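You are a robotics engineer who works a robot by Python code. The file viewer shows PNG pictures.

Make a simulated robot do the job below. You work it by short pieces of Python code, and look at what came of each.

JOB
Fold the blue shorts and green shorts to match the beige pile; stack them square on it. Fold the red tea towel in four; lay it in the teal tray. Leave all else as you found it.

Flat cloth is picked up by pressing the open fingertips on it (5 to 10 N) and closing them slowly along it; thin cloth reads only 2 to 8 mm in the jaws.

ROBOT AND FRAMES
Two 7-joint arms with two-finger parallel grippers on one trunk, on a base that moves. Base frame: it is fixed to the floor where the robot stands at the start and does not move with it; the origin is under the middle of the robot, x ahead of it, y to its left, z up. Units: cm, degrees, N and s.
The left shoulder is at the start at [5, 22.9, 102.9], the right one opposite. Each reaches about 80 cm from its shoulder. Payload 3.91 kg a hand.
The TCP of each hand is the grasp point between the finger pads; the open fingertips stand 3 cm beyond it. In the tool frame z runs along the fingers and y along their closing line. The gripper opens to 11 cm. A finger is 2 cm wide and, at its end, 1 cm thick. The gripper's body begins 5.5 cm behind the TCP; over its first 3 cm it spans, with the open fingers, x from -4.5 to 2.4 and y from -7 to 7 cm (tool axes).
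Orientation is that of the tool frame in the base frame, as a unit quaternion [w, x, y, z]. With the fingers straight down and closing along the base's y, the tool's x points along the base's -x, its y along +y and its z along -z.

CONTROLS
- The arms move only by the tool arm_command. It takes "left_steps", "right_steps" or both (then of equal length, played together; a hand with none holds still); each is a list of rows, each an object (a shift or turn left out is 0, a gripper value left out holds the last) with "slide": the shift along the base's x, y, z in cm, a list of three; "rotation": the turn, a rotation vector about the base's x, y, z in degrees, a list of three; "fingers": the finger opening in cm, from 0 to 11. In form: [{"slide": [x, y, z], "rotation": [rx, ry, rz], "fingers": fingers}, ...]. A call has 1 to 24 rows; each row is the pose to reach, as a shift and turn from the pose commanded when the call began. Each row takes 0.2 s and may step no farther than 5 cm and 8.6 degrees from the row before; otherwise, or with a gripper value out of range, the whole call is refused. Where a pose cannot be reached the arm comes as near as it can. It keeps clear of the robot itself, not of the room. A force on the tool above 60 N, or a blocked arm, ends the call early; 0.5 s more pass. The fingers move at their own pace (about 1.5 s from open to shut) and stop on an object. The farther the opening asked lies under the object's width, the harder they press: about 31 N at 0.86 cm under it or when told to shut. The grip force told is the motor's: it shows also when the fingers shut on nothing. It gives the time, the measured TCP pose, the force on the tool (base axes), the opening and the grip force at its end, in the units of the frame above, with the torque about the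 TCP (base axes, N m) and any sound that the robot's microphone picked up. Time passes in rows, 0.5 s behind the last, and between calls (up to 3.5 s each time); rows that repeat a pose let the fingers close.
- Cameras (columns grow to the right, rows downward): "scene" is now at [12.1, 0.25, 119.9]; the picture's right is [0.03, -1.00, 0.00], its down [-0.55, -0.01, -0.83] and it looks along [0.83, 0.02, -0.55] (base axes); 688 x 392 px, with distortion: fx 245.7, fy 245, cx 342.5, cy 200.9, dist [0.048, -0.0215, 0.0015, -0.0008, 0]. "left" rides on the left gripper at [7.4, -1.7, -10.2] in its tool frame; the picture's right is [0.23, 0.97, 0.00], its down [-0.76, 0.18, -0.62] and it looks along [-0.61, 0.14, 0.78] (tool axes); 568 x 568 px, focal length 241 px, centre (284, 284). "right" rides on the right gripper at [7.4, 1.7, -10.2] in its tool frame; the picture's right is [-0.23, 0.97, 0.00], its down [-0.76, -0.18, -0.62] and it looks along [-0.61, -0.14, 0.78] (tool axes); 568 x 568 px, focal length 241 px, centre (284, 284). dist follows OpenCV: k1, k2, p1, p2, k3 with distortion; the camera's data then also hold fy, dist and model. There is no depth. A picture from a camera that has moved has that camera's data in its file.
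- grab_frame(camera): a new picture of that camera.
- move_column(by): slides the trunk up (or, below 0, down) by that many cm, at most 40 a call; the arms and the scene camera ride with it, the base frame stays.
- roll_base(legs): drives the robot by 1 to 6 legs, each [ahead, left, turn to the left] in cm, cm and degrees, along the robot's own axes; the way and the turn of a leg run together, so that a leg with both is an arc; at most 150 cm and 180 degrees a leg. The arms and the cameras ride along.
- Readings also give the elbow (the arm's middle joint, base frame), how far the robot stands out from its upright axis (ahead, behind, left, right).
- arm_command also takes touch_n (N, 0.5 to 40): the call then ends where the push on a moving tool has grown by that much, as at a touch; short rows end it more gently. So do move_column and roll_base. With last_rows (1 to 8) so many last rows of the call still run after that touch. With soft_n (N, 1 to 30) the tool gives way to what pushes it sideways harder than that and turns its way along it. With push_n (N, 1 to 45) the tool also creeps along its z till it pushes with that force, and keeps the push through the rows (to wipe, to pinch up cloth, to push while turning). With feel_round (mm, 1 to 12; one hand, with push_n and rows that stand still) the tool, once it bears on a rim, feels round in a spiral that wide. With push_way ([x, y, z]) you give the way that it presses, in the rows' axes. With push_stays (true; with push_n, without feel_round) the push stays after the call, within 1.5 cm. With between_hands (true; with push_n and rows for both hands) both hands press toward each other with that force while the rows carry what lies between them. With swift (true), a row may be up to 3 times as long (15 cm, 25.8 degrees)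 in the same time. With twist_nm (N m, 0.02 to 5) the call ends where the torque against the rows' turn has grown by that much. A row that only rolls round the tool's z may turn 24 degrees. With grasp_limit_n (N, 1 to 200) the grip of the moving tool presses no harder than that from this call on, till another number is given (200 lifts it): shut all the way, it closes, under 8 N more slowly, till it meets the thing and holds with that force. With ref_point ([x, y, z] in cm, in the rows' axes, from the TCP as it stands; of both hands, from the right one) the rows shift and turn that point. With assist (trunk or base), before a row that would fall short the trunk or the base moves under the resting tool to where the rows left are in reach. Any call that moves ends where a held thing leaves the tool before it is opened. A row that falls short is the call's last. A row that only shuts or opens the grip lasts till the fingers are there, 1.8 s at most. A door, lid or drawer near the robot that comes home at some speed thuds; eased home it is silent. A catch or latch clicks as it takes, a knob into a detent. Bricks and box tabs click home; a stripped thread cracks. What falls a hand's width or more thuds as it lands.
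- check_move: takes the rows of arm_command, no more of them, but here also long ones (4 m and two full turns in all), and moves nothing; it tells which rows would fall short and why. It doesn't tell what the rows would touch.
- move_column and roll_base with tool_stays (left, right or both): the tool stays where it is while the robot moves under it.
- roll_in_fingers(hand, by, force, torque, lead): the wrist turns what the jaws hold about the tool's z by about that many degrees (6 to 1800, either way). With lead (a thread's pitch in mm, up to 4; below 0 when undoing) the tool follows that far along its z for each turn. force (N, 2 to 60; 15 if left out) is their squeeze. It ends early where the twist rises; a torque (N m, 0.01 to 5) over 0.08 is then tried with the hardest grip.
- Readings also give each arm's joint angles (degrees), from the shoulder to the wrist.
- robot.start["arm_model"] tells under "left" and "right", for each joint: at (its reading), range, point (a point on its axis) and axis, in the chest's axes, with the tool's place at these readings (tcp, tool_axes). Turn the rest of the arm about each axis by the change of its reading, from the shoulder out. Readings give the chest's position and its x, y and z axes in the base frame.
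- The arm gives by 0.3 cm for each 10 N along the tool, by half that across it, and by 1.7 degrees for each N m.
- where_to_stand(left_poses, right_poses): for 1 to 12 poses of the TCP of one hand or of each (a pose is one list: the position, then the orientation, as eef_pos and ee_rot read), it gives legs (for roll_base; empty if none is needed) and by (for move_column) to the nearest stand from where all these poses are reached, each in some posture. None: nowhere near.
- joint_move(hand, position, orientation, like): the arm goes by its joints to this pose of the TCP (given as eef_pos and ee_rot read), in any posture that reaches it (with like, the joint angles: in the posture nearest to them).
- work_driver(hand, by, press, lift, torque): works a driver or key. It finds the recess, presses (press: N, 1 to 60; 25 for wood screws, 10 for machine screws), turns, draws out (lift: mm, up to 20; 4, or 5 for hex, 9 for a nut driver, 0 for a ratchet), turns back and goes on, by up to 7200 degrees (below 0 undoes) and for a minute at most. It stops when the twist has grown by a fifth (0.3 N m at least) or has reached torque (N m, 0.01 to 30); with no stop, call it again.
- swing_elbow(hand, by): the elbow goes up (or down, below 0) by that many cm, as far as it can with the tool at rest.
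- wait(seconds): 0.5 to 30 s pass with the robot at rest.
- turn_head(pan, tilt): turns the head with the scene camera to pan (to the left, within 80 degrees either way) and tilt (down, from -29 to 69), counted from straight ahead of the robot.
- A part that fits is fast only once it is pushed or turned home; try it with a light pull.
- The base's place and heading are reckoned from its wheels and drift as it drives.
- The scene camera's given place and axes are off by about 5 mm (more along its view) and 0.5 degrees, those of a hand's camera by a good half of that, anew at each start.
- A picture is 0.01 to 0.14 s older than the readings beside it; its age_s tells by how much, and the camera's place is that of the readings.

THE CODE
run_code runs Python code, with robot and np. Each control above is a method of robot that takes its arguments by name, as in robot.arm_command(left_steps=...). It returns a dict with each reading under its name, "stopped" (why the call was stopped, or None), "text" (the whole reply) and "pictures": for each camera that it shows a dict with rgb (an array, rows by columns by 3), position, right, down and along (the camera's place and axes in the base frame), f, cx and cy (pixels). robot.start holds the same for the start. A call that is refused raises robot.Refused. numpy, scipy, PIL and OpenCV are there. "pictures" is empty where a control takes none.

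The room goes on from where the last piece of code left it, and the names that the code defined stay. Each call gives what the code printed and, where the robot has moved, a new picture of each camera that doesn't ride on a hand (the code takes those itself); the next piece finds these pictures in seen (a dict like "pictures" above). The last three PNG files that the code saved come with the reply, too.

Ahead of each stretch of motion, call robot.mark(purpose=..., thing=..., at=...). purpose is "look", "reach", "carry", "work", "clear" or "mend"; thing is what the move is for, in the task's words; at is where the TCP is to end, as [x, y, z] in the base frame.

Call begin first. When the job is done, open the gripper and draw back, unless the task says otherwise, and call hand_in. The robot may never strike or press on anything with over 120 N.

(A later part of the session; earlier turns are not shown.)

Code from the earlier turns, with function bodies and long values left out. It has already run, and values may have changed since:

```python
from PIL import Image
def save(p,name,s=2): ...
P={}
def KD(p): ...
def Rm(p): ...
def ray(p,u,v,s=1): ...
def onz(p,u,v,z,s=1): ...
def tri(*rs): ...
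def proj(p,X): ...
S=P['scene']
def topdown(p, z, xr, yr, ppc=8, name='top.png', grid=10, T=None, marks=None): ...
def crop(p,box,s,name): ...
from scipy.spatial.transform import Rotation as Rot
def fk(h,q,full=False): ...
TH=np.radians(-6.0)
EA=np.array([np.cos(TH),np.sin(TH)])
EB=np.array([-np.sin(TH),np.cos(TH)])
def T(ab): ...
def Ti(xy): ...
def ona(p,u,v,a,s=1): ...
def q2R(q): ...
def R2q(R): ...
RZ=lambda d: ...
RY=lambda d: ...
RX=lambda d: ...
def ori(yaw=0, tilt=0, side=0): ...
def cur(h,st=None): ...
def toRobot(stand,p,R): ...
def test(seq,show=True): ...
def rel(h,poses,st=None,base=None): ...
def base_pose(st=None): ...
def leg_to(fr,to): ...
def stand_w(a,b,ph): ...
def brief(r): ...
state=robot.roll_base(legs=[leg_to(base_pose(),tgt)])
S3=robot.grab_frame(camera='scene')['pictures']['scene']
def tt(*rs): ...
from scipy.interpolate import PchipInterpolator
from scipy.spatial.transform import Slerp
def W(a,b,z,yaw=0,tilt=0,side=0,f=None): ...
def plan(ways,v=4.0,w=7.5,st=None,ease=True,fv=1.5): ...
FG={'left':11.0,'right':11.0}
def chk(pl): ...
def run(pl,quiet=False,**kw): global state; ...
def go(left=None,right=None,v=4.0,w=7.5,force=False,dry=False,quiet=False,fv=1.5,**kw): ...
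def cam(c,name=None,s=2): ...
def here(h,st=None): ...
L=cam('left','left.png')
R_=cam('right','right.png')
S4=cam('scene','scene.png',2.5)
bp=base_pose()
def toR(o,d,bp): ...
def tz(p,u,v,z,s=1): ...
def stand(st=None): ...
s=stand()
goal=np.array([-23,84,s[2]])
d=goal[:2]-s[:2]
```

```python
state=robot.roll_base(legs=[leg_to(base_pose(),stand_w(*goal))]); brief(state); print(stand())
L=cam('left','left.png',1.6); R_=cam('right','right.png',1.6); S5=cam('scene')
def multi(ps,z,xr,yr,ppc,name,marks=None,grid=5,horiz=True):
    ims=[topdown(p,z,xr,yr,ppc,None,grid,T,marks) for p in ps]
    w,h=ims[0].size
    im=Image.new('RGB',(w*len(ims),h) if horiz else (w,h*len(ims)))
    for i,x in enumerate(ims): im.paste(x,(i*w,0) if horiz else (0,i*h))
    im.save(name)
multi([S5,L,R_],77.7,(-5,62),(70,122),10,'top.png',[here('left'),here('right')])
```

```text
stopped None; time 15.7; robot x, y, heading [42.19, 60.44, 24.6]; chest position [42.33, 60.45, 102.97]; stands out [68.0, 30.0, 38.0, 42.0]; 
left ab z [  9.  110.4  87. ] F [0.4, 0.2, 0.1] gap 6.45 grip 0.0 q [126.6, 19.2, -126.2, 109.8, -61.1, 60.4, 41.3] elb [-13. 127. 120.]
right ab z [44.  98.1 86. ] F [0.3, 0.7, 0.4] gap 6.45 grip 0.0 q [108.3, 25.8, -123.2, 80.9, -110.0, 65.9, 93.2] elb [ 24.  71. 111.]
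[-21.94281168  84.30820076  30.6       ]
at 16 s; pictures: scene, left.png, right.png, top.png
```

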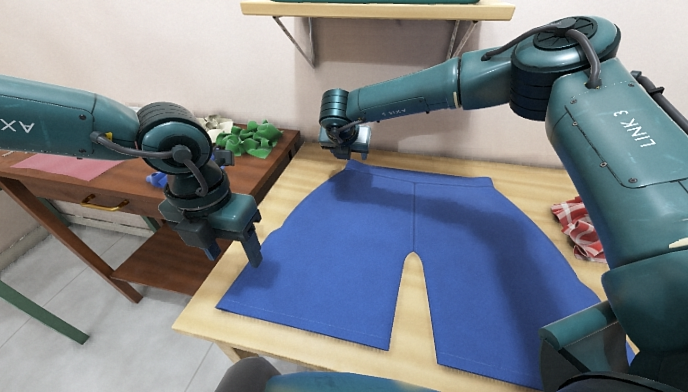

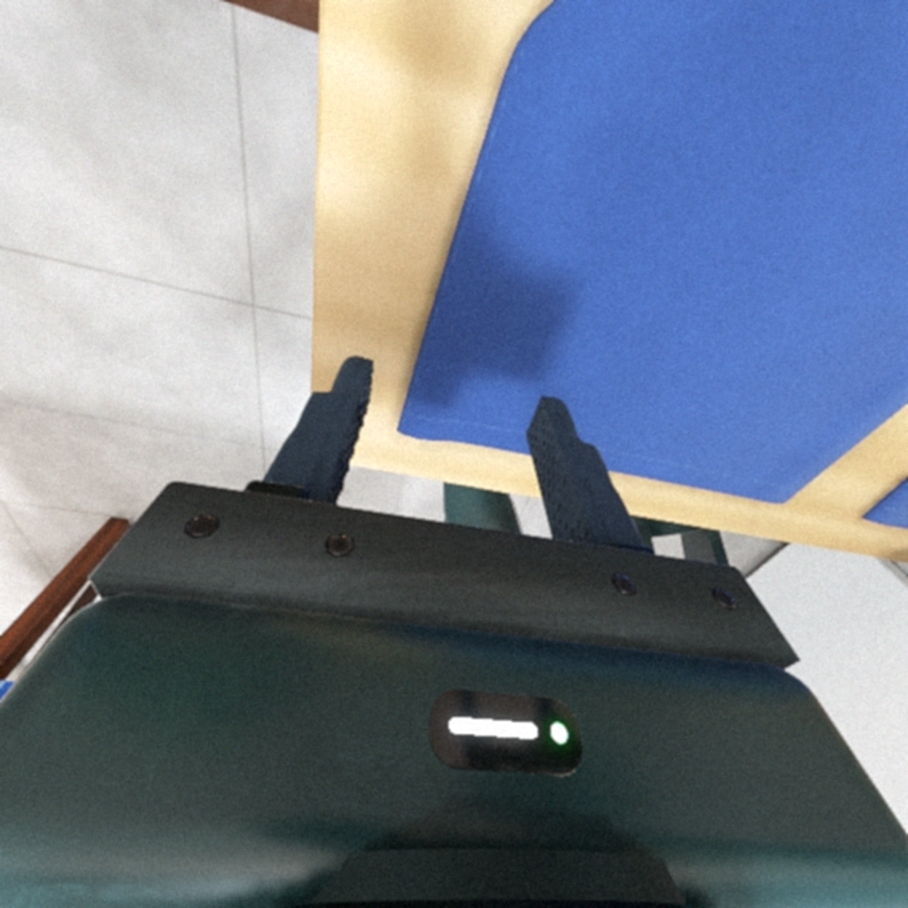

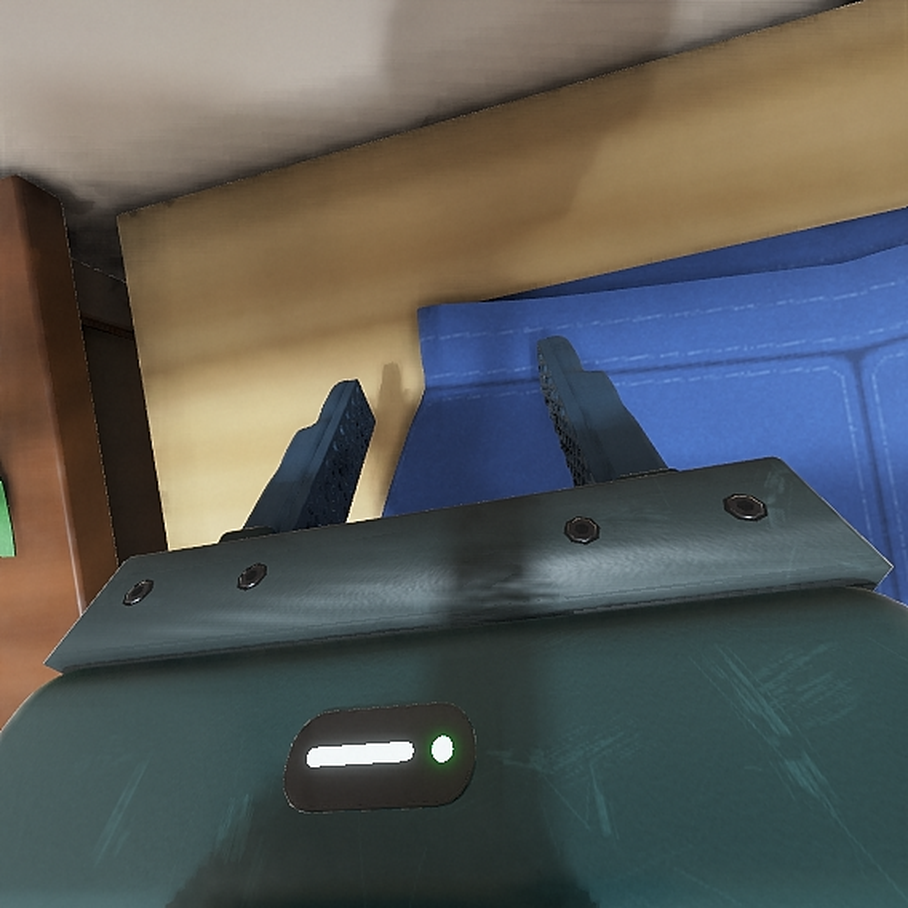

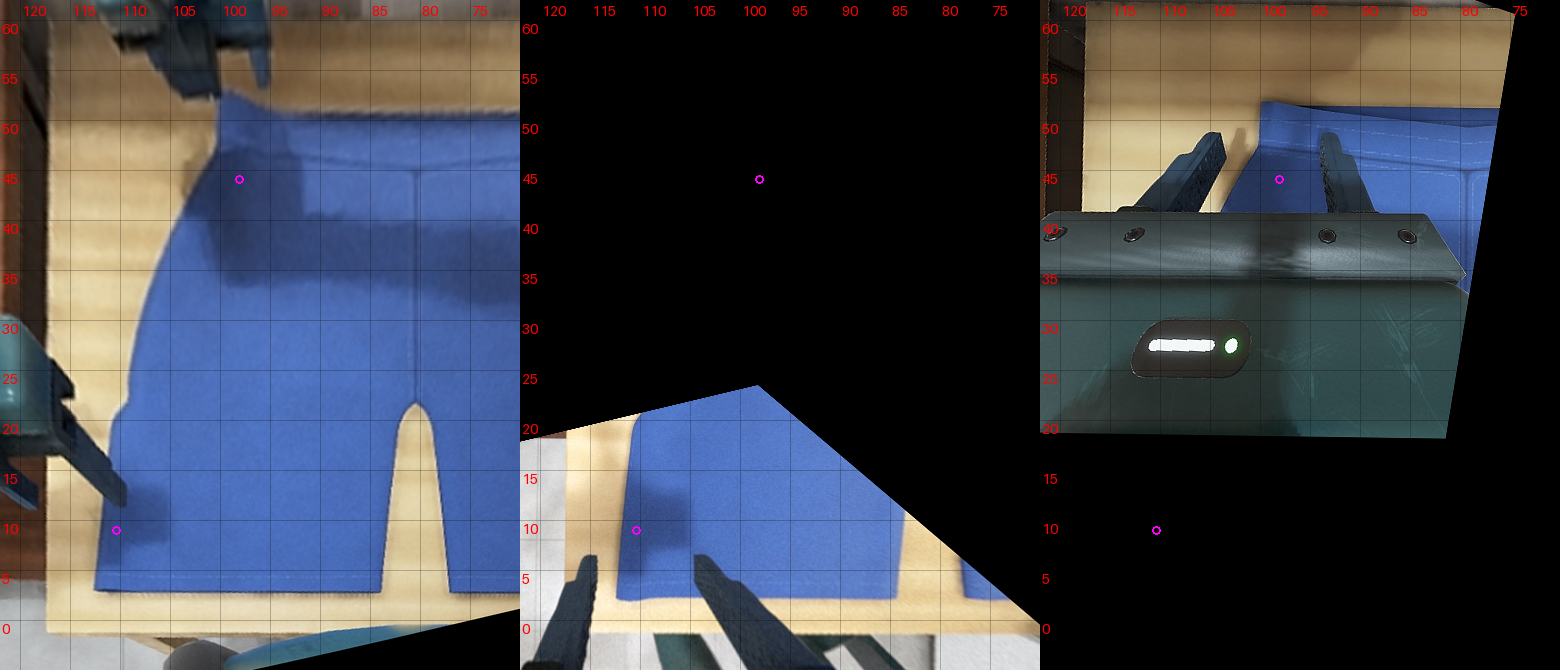

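```python
robot.mark(purpose='reach',thing='blue shorts',at=[*T([7,108.2]),80.6])
go(left=[W(7,108.3,81.8,0,0,f=5)],right=[W(46.6,96.6,81.8,0,35,f=5)],v=2.5)
def still(hs,n,f=None): return {h+'_steps':[({} if f is None else dict(fingers=f)) | dict(slide=[0,0,0]) for i in range(n)] for h in hs}
state=robot.arm_command(**still(['left','right'],7),push_n=7,push_way=[0,0,-1]); brief(state)
L=cam('left','left.png',1.6); R_=cam('right','right.png',1.6)
```

```text
stopped None; time 17.0; robot x, y, heading [42.19, 60.44, 24.6]; chest position [42.26, 60.39, 102.98]; stands out [69.0, 30.0, 36.0, 43.0]; 
left ab z [  6.9 108.2  81.8] F [0.1, 0.1, 0.1] gap 4.96 grip 0.1 q [123.2, 15.2, -129.7, 115.0, -68.2, 52.7, 50.0] elb [-10. 126. 118.]
right ab z [46.6 96.5 81.9] F [-0.1, 0.4, 0.4] gap 4.96 grip 0.1 q [102.6, 26.8, -123.1, 74.0, -108.8, 60.9, 87.9] elb [ 25.  71. 108.]
  > left joints allow a turn about the tool's z of: [220.0, -140.0]
  > right joints allow a turn about the tool's z of: [90.0, -260.0]
stopped None; time 18.7; robot x, y, heading [42.19, 60.44, 24.6]; chest position [42.19, 60.4, 102.98]; stands out [69.0, 30.0, 36.0, 43.0]; 
left ab z [  6.9 108.2  81. ] F [0.1, 1.1, 6.7] gap 4.96 grip 0.0 q [122.1, 14.7, -130.4, 114.7, -69.3, 51.7, 50.6] elb [-10. 125. 118.]
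right ab z [46.6 96.6 81. ] F [-1.1, -0.8, 8.6] gap 4.96 grip 0.2 q [101.4, 26.4, -123.3, 73.5, -110.1, 60.2, 89.0] elb [ 25.  71. 108.]
  > left joints allow a turn about the tool's z of: [220.0, -140.0]
  > right joints allow a turn about the tool's z of: [90.0, -260.0]
at 19 s; pictures: scene, left.png, right.png
```

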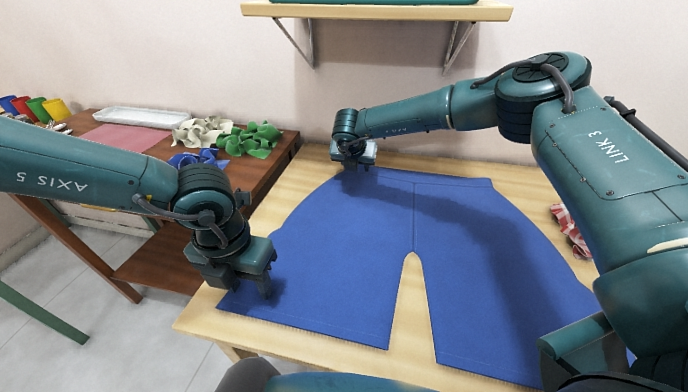

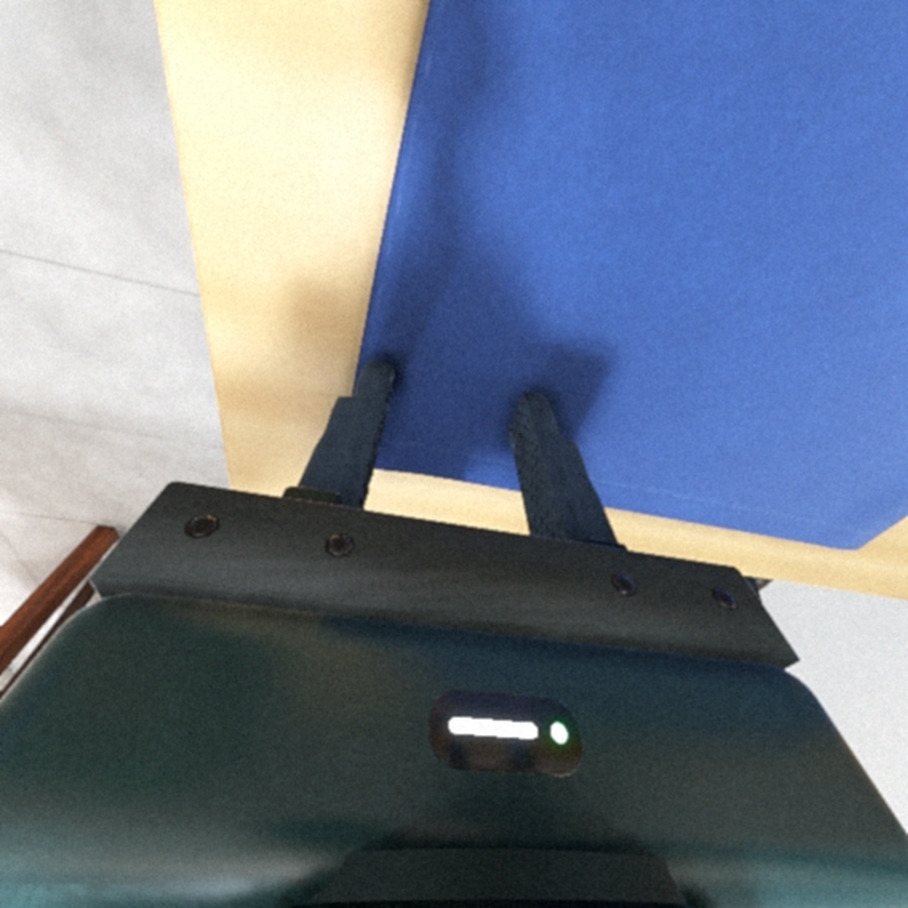

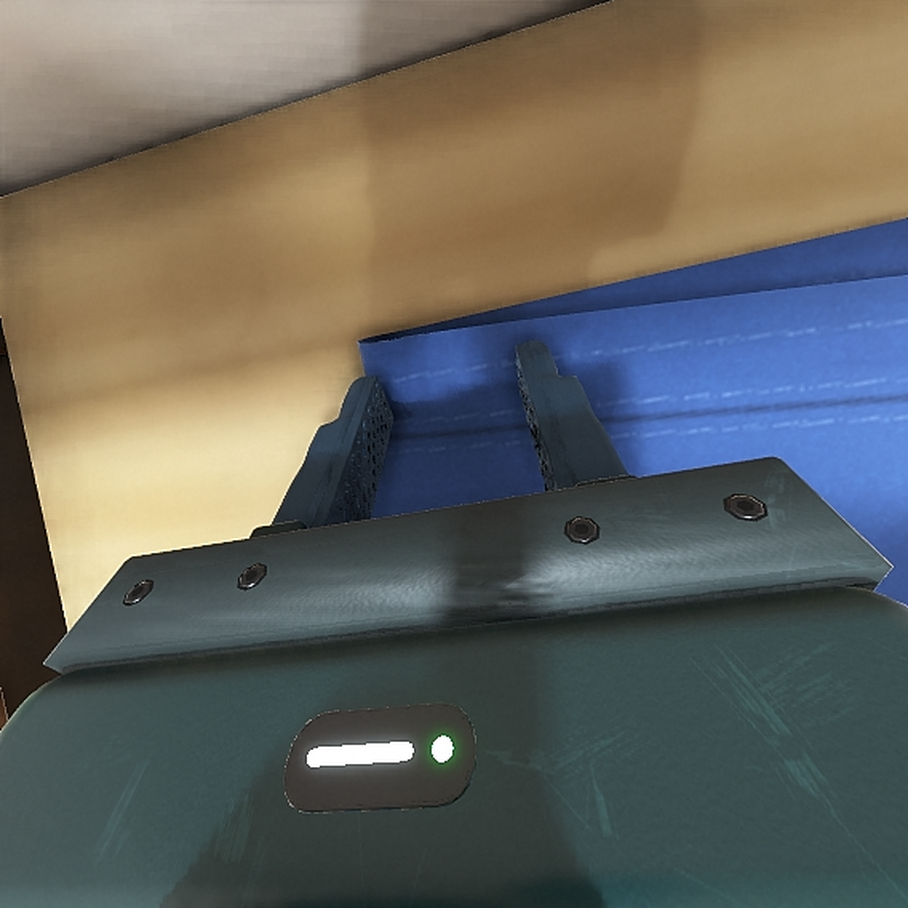

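```python
def pinch(shift,n=10,push=7,way=(0,0,-1),hold=2):
    global state
    kw={}
    for h,s in shift.items():
        s=np.array([s[0]*EA[0]+s[1]*EB[0],s[0]*EA[1]+s[1]*EB[1],0]); f0=FG[h]
        kw[h+'_steps']=[dict(slide=(s*min(1,(i+1)/n)).round(3).tolist(),fingers=round(f0*max(0,1-(i+1)/n),2)) for i in range(n+hold)]; FG[h]=0.0
    state=robot.arm_command(**kw,push_n=push,push_way=list(way)); brief(state)
robot.mark(purpose='work',thing='blue shorts',at=[*T([7,107.3]),81])
pinch({'left':(0,-0.8),'right':(0,-0.8)})
L=cam('left','left.png',1.6); R_=cam('right','right.png',1.6)
```

```text
stopped None; time 27.9; robot x, y, heading [42.19, 60.44, 24.6]; chest position [42.2, 60.41, 102.97]; stands out [68.0, 30.0, 35.0, 43.0]; 
left ab z [  7.  107.4  81.1] F [1.8, 0.8, 6.9] gap 0.47 grip 30.9 q [122.2, 13.5, -129.8, 114.8, -69.4, 51.5, 52.5] elb [ -9. 125. 118.]
right ab z [46.4 95.9 81. ] F [-2.3, 1.4, 6.6] gap 0.68 grip 6.0 q [101.8, 28.0, -123.0, 75.1, -110.2, 60.2, 88.6] elb [ 25.  70. 108.]
  > left joints allow a turn about the tool's z of: [230.0, -140.0]
  > right joints allow a turn about the tool's z of: [90.0, -260.0]
at 28 s; pictures: scene, left.png, right.png
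```

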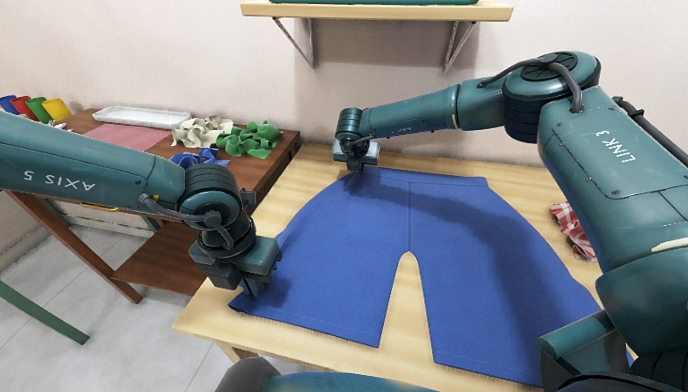

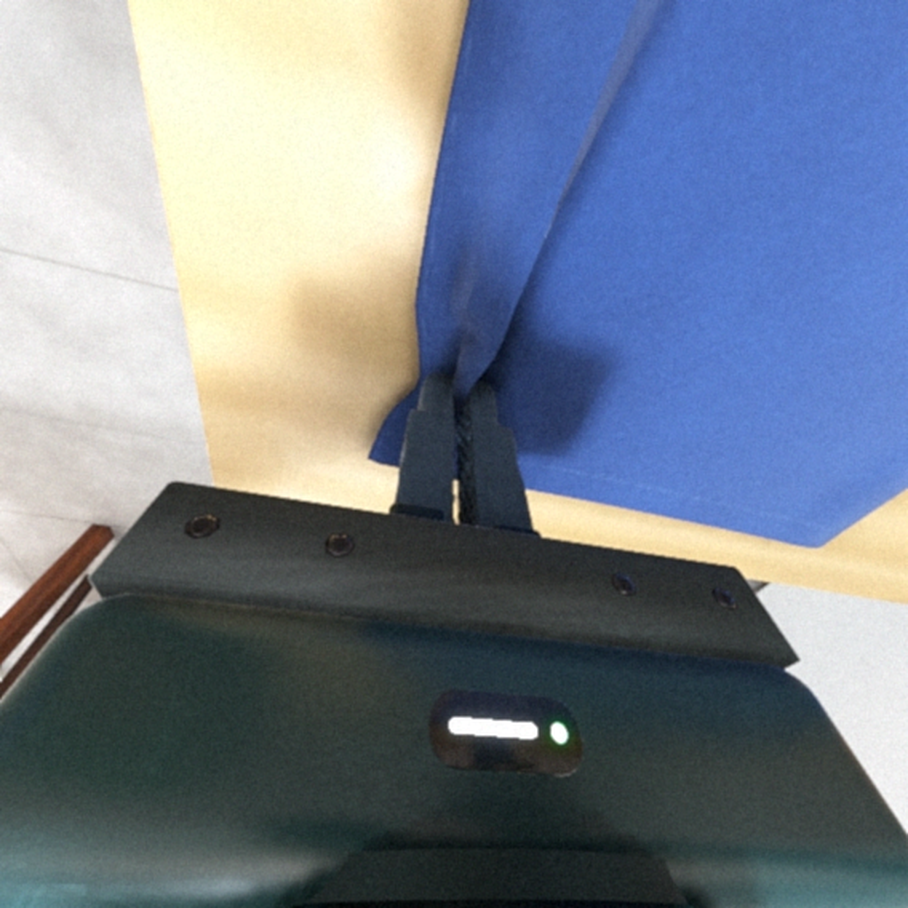

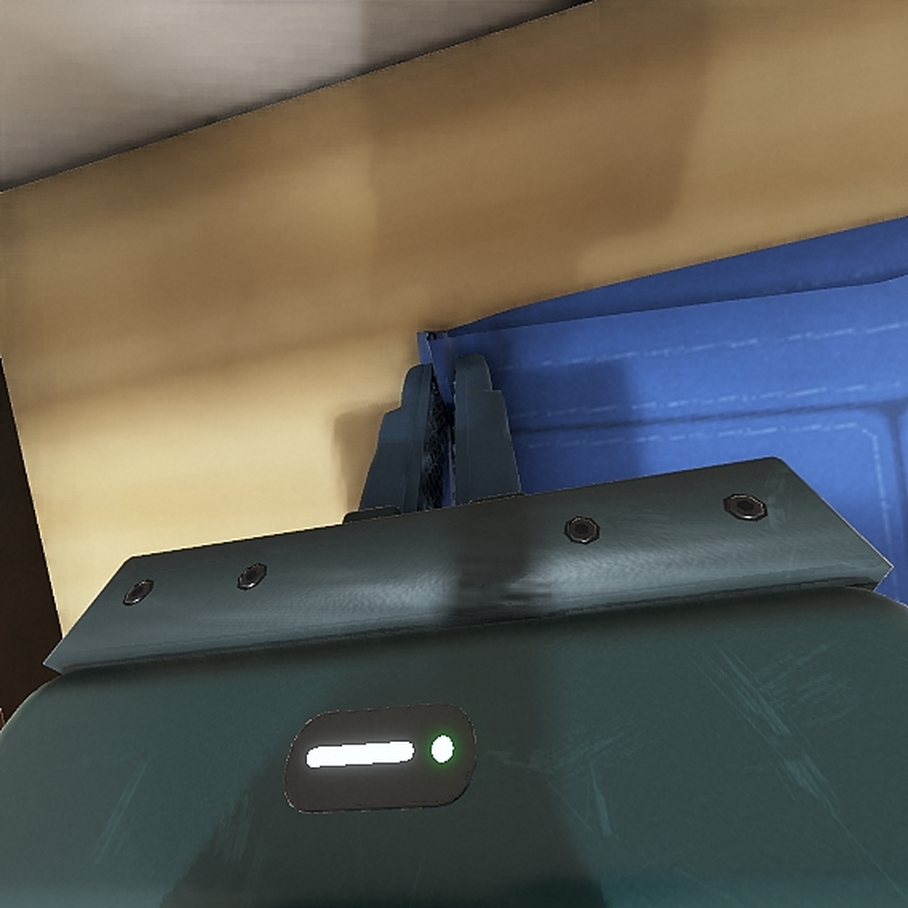

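```python
def emu(st_to,w):
    # pose w (world) seen from stand st_to, mapped to the robot as it stands now
    b=base_pose(); t=stand_w(*st_to); p=RZ(b[2]-t[2]).apply(w[0]-[t[0],t[1],0])+[b[0],b[1],0]; return (p,RZ(b[2]-t[2])*w[1],w[2])
def etest(seq):
    kw={}
    for i,h in ((1,'left'),(2,'right')):
        if seq[0][i] is not None: kw[h+'_steps']=rel(h,[emu(x[0],x[i]) for x in seq])
    print(robot.check_move(**kw)['text'])
s=stand()
for b1,sd in ((44,25),(44,15),(47,15),(50,10)):
    s1=(s[0],b1,s[2])
    etest([(s,W(8,101,92,0,0),W(46,94,86.5,0,42,10)),(s1,W(8,101-s[1]+b1,92,0,0),W(46,71,86.5,0,42,10)),(s1,W(7,56.3,82,0,0,sd),W(46.4,68,82,0,38,25)),(s1,W(7,50,83,0,0,sd),W(46.4,62,83,0,38,25))])
robot.mark(purpose='work',thing='blue shorts',at=[*T([7,56.3]),82])
go(left=[W(7.3,106,86.5,0,0,f=0),W(8,101,92,0,0,f=0)],right=[W(46.3,95.5,84,0,38,4,f=0),W(46,94,86.5,0,42,10,f=0)],v=2.2)
L=cam('left','left.png',1.6); R_=cam('right','right.png',1.6)
```

```text
every row is in reach
every row is in reach
every row is in reach
every row is in reach
stopped None; time 29.8; robot x, y, heading [42.19, 60.44, 24.6]; chest position [42.27, 60.43, 102.97]; stands out [66.0, 30.0, 33.0, 48.0]; 
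left ab z [  8.  100.9  91.6] F [0.1, 0.2, -0.1] gap 0.43 grip 31.0 q [130.3, 9.7, -115.0, 109.5, -54.0, 65.0, 51.9] elb [-10. 122. 122.]
right ab z [46.1 93.8 86.1] F [-0.6, 0.7, -0.1] gap 0.65 grip 5.3 q [107.9, 37.9, -122.0, 89.1, -120.7, 58.3, 100.1] elb [ 24.  65. 110.]
  > left joints allow a turn about the tool's z of: [230.0, -170.0]
  > right joints allow a turn about the tool's z of: [80.0, -280.0]
at 30 s; pictures: scene, left.png, right.png
```

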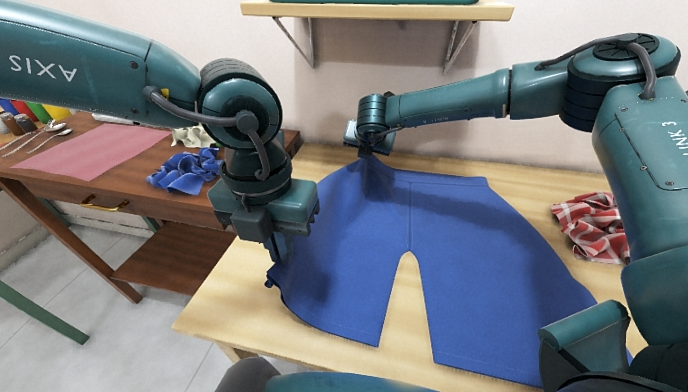

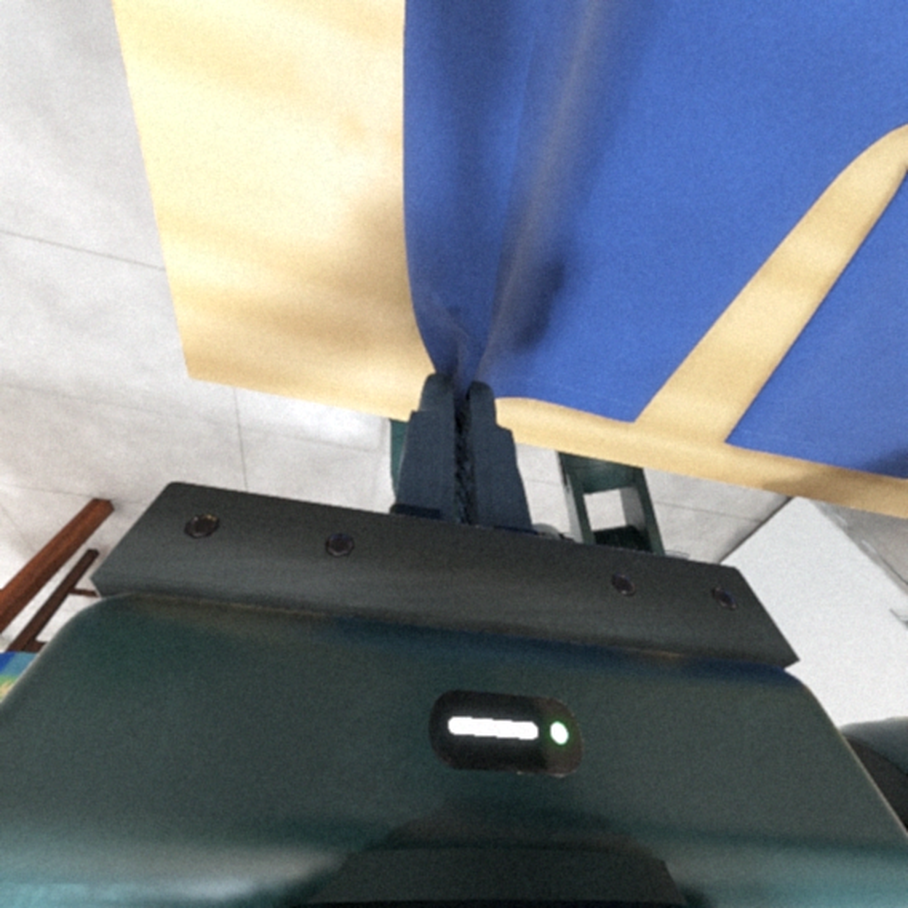

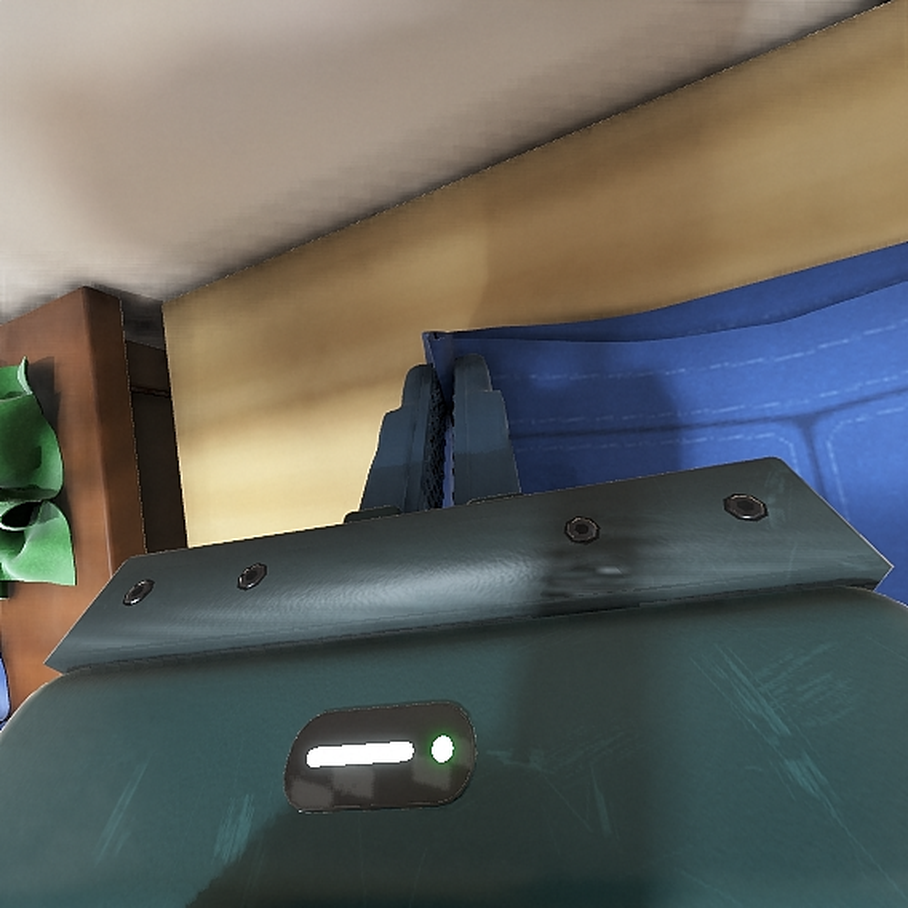

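```python
s=stand()
state=robot.roll_base(legs=[leg_to(base_pose(),stand_w(s[0]-0.3,s[1]-21,s[2]))]); brief(state); print(stand())
L=cam('left','left.png',1.6); R_=cam('right','right.png',1.6); S5=cam('scene','scene.png',2)
```

```text
stopped None; time 32.3; robot x, y, heading [40.03, 39.35, 24.6]; chest position [39.81, 39.33, 102.97]; stands out [66.0, 30.0, 33.0, 48.0]; 
left ab z [ 7.7 79.7 91.6] F [0.1, -0.2, 0.1] gap 0.43 grip 30.7 q [130.3, 9.8, -115.0, 109.6, -54.1, 65.0, 51.9] elb [-11. 101. 122.]
right ab z [45.8 72.6 86.1] F [-0.7, 0.9, -0.1] gap 0.65 grip 4.9 q [107.8, 37.9, -122.1, 89.4, -121.3, 58.4, 100.6] elb [ 24.  43. 110.]
[-21.88647369  63.10795251  30.6       ]
at 32 s; pictures: scene, left.png, right.png, scene.png
```

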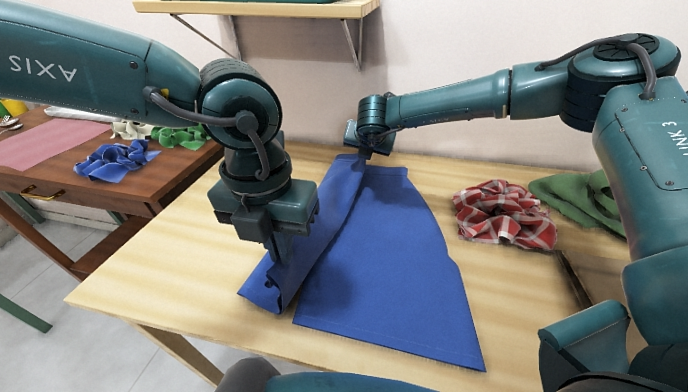

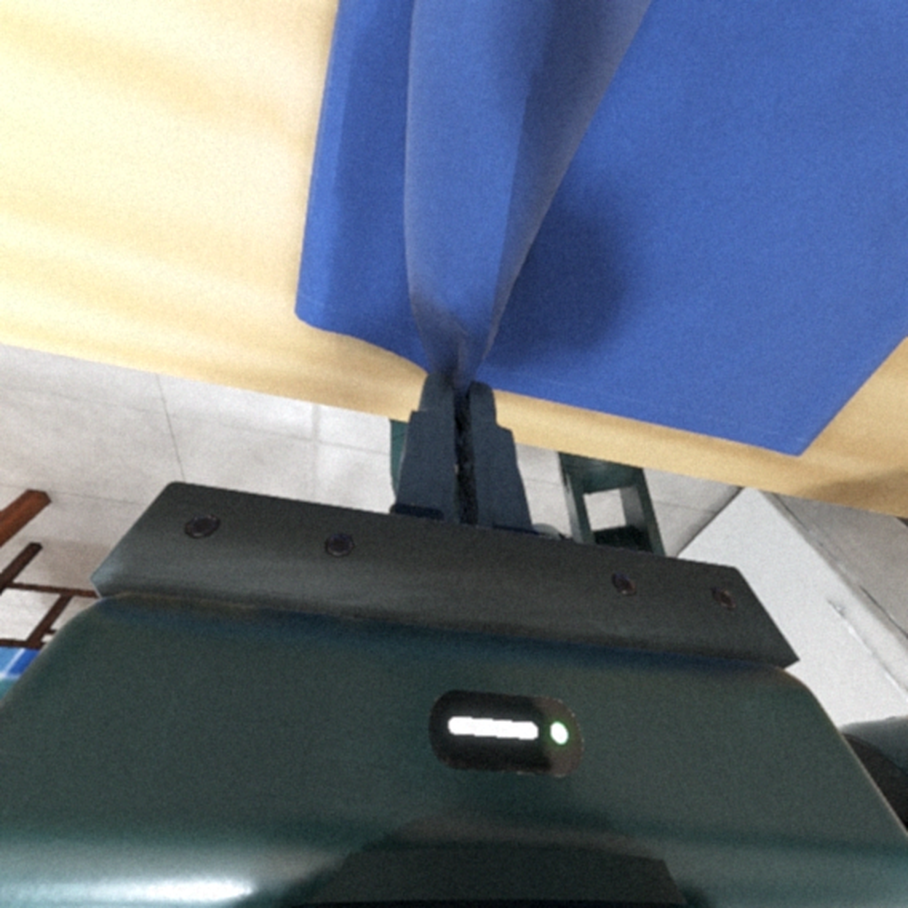

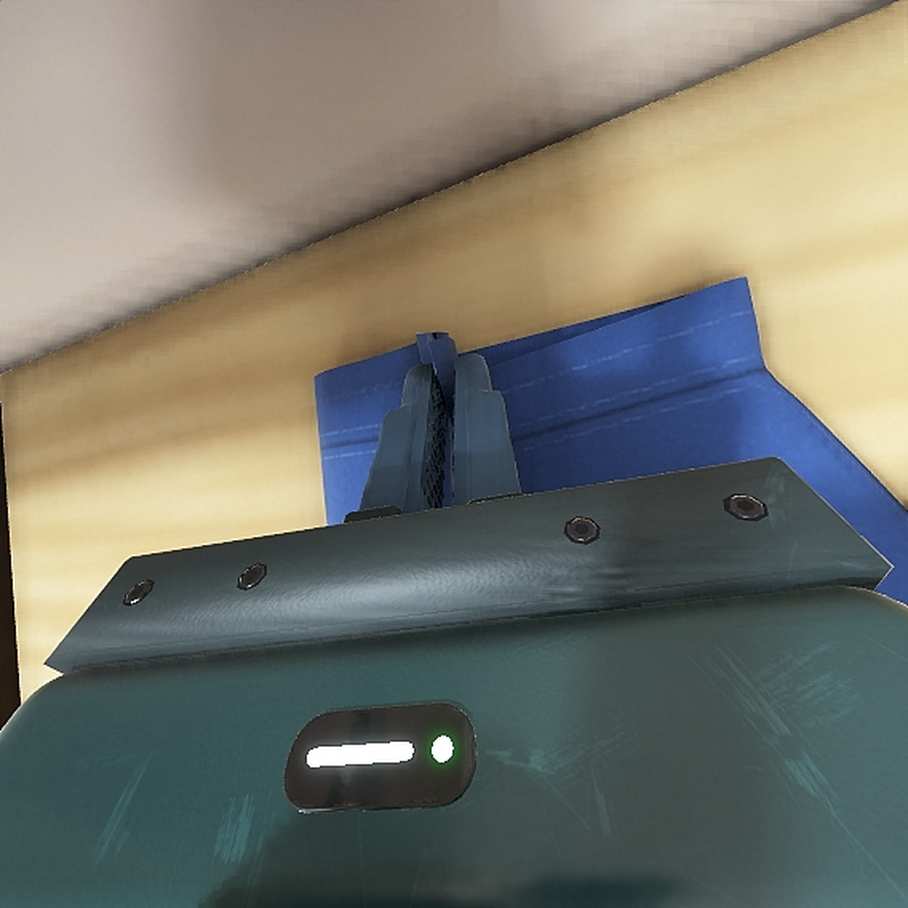

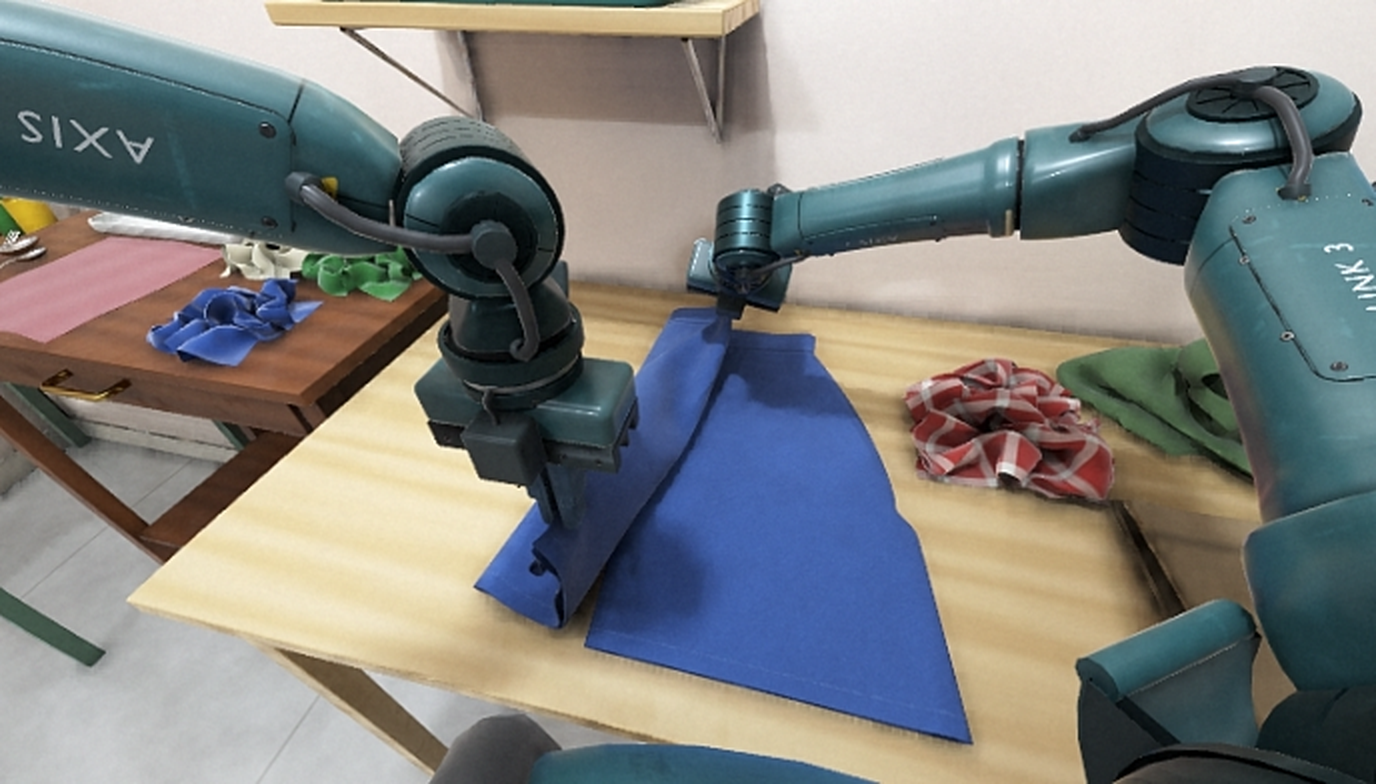

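```python
print('waist R',tz(S5,812,334,78.3,2),tz(R_,746,278,78.3,1.6),'band',tz(R_,764,368,78,1.6),'hem R',tz(S5,971,743,77.8,2),tz(L,802,455,77.8,1.6),'table FL',tz(S5,128,598,77.5,2))
s=stand()
state=robot.roll_base(legs=[leg_to(base_pose(),stand_w(s[0]-0.2,s[1]-15,s[2]))],tool_stays='right'); brief(state); print(stand())
L=cam('left','left.png',1.6); R_=cam('right','right.png',1.6); S5=cam('scene')
multi([S5,L,R_],77.9,(-5,62),(40,92),10,'top.png',[here('left'),here('right')])
```

```text
waist R [51.  61.7] [51.1 60.6] band [47.1 60.6] hem R [ 3.  49.4] [ 2.4 49.8] table FL [ -1.3 117.3]
stopped None; time 36.0; robot x, y, heading [37.98, 24.21, 24.6]; chest position [38.05, 24.34, 102.97]; stands out [74.0, 30.0, 33.0, 34.0]; 
left ab z [ 7.4 64.7 91.6] F [0.4, 0.3, -0.2] gap 0.43 grip 31.3 q [130.3, 9.8, -115.0, 109.6, -54.1, 64.9, 51.9] elb [-11.  86. 122.]
right ab z [45.7 72.7 86. ] F [-0.4, 0.5, 0.0] gap 0.65 grip 4.7 q [98.3, 11.0, -114.8, 56.4, -113.6, 60.1, 92.9] elb [ 22.  43. 107.]
[-22.34268264  47.83660766  30.6       ]
at 36 s; pictures: scene, left.png, right.png, top.png
```

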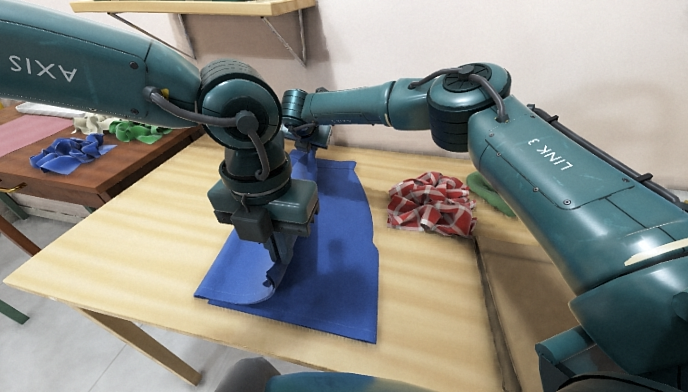

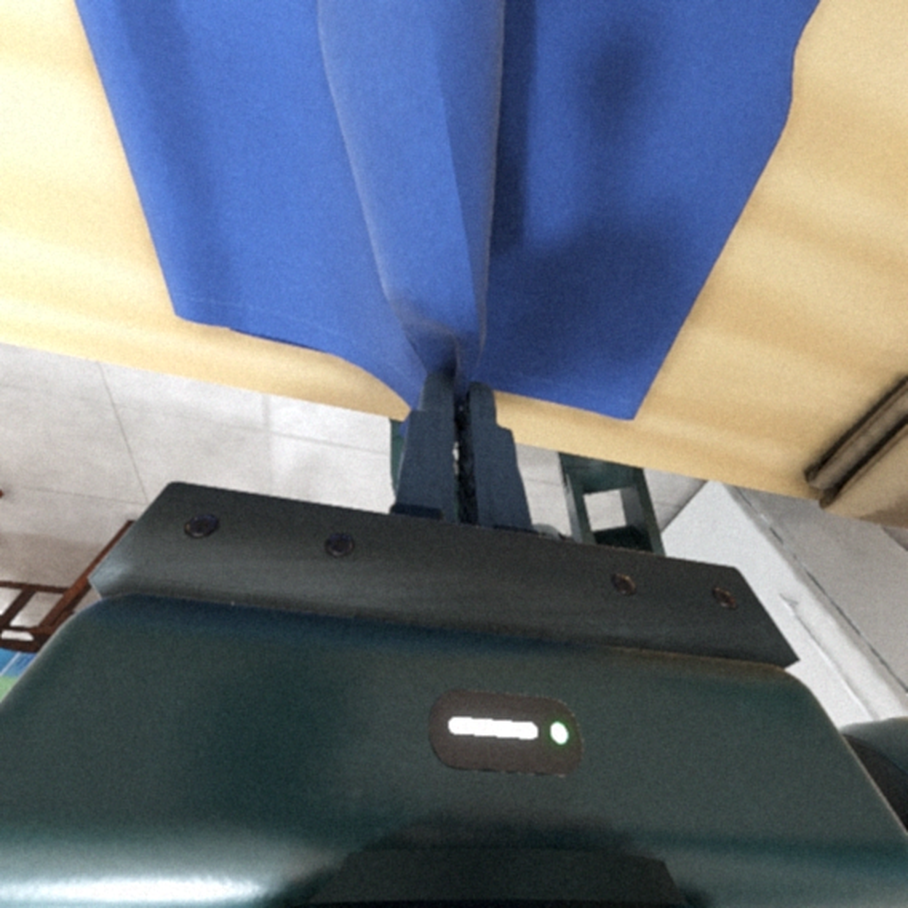

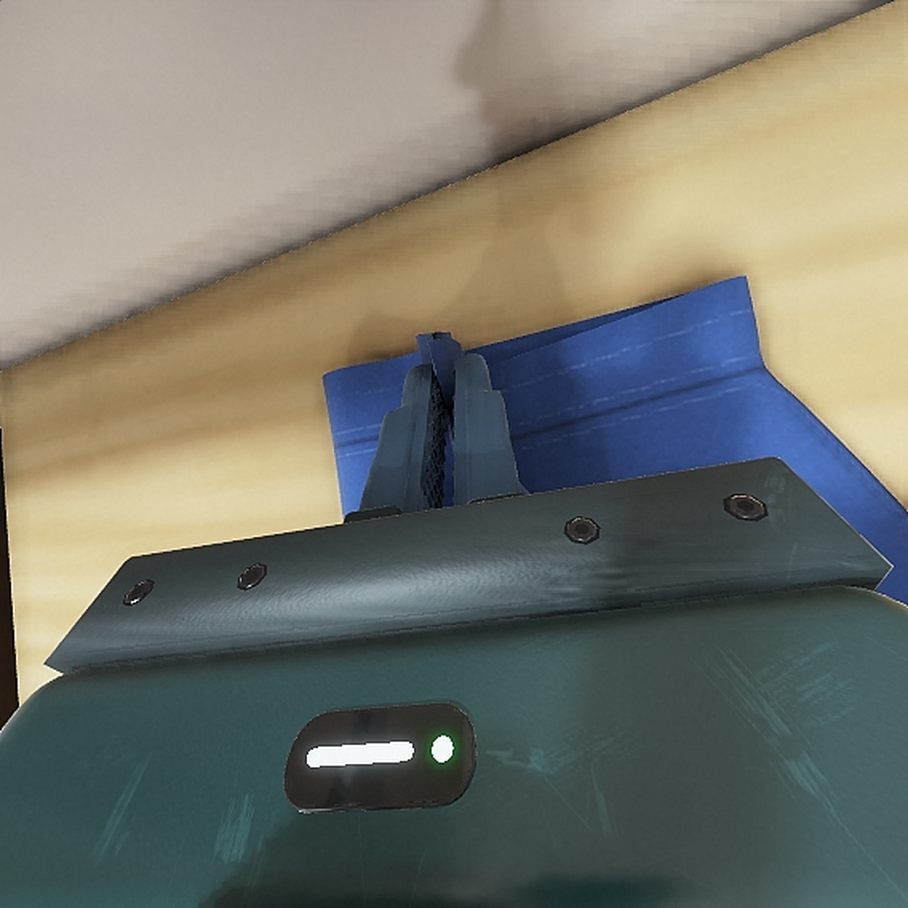

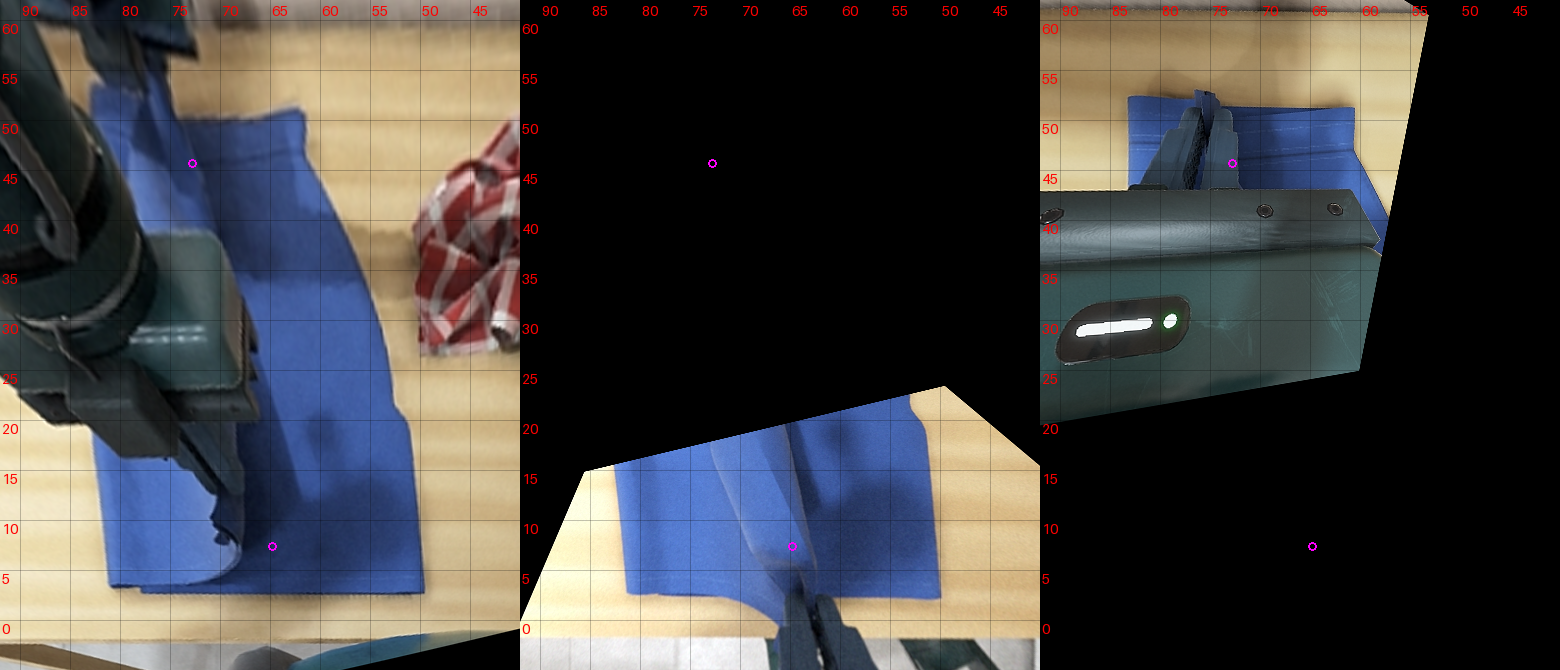

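```python
go(left=[W(7,59,87,0,0,12,f=0),W(6.8,55.2,82.4,0,0,25,f=0)],right=[W(46.2,68.5,84.8,0,40,18,f=0),W(46.4,65.6,82.4,0,38,25,f=0)],v=2,w=5)
L=cam('left','left.png',1.6); R_=cam('right','right.png',1.6); S5=cam('scene')
multi([S5,L,R_],78.2,(-5,62),(40,92),10,'top.png',[here('left'),here('right')])
```

```text
stopped None; time 39.1; robot x, y, heading [37.98, 24.22, 24.6]; chest position [38.0, 24.37, 103.03]; stands out [71.0, 30.0, 30.0, 45.0]; 
left ab z [ 6.8 55.3 82.4] F [1.8, 1.0, 0.9] gap 0.43 grip 30.6 q [103.3, -17.7, -104.1, 97.4, -83.2, 95.2, 81.4] elb [  0.  75. 109.]
right ab z [46.3 65.6 82.4] F [-1.7, 0.5, 0.0] gap 0.65 grip 4.9 q [96.2, 31.3, -113.7, 76.9, -123.2, 46.1, 106.2] elb [ 25.  32. 105.]
  > left joints allow a turn about the tool's z of: [250.0, -90.0]
  > right joints allow a turn about the tool's z of: [110.0, -290.0]
at 39 s; pictures: scene, left.png, right.png, top.png
```

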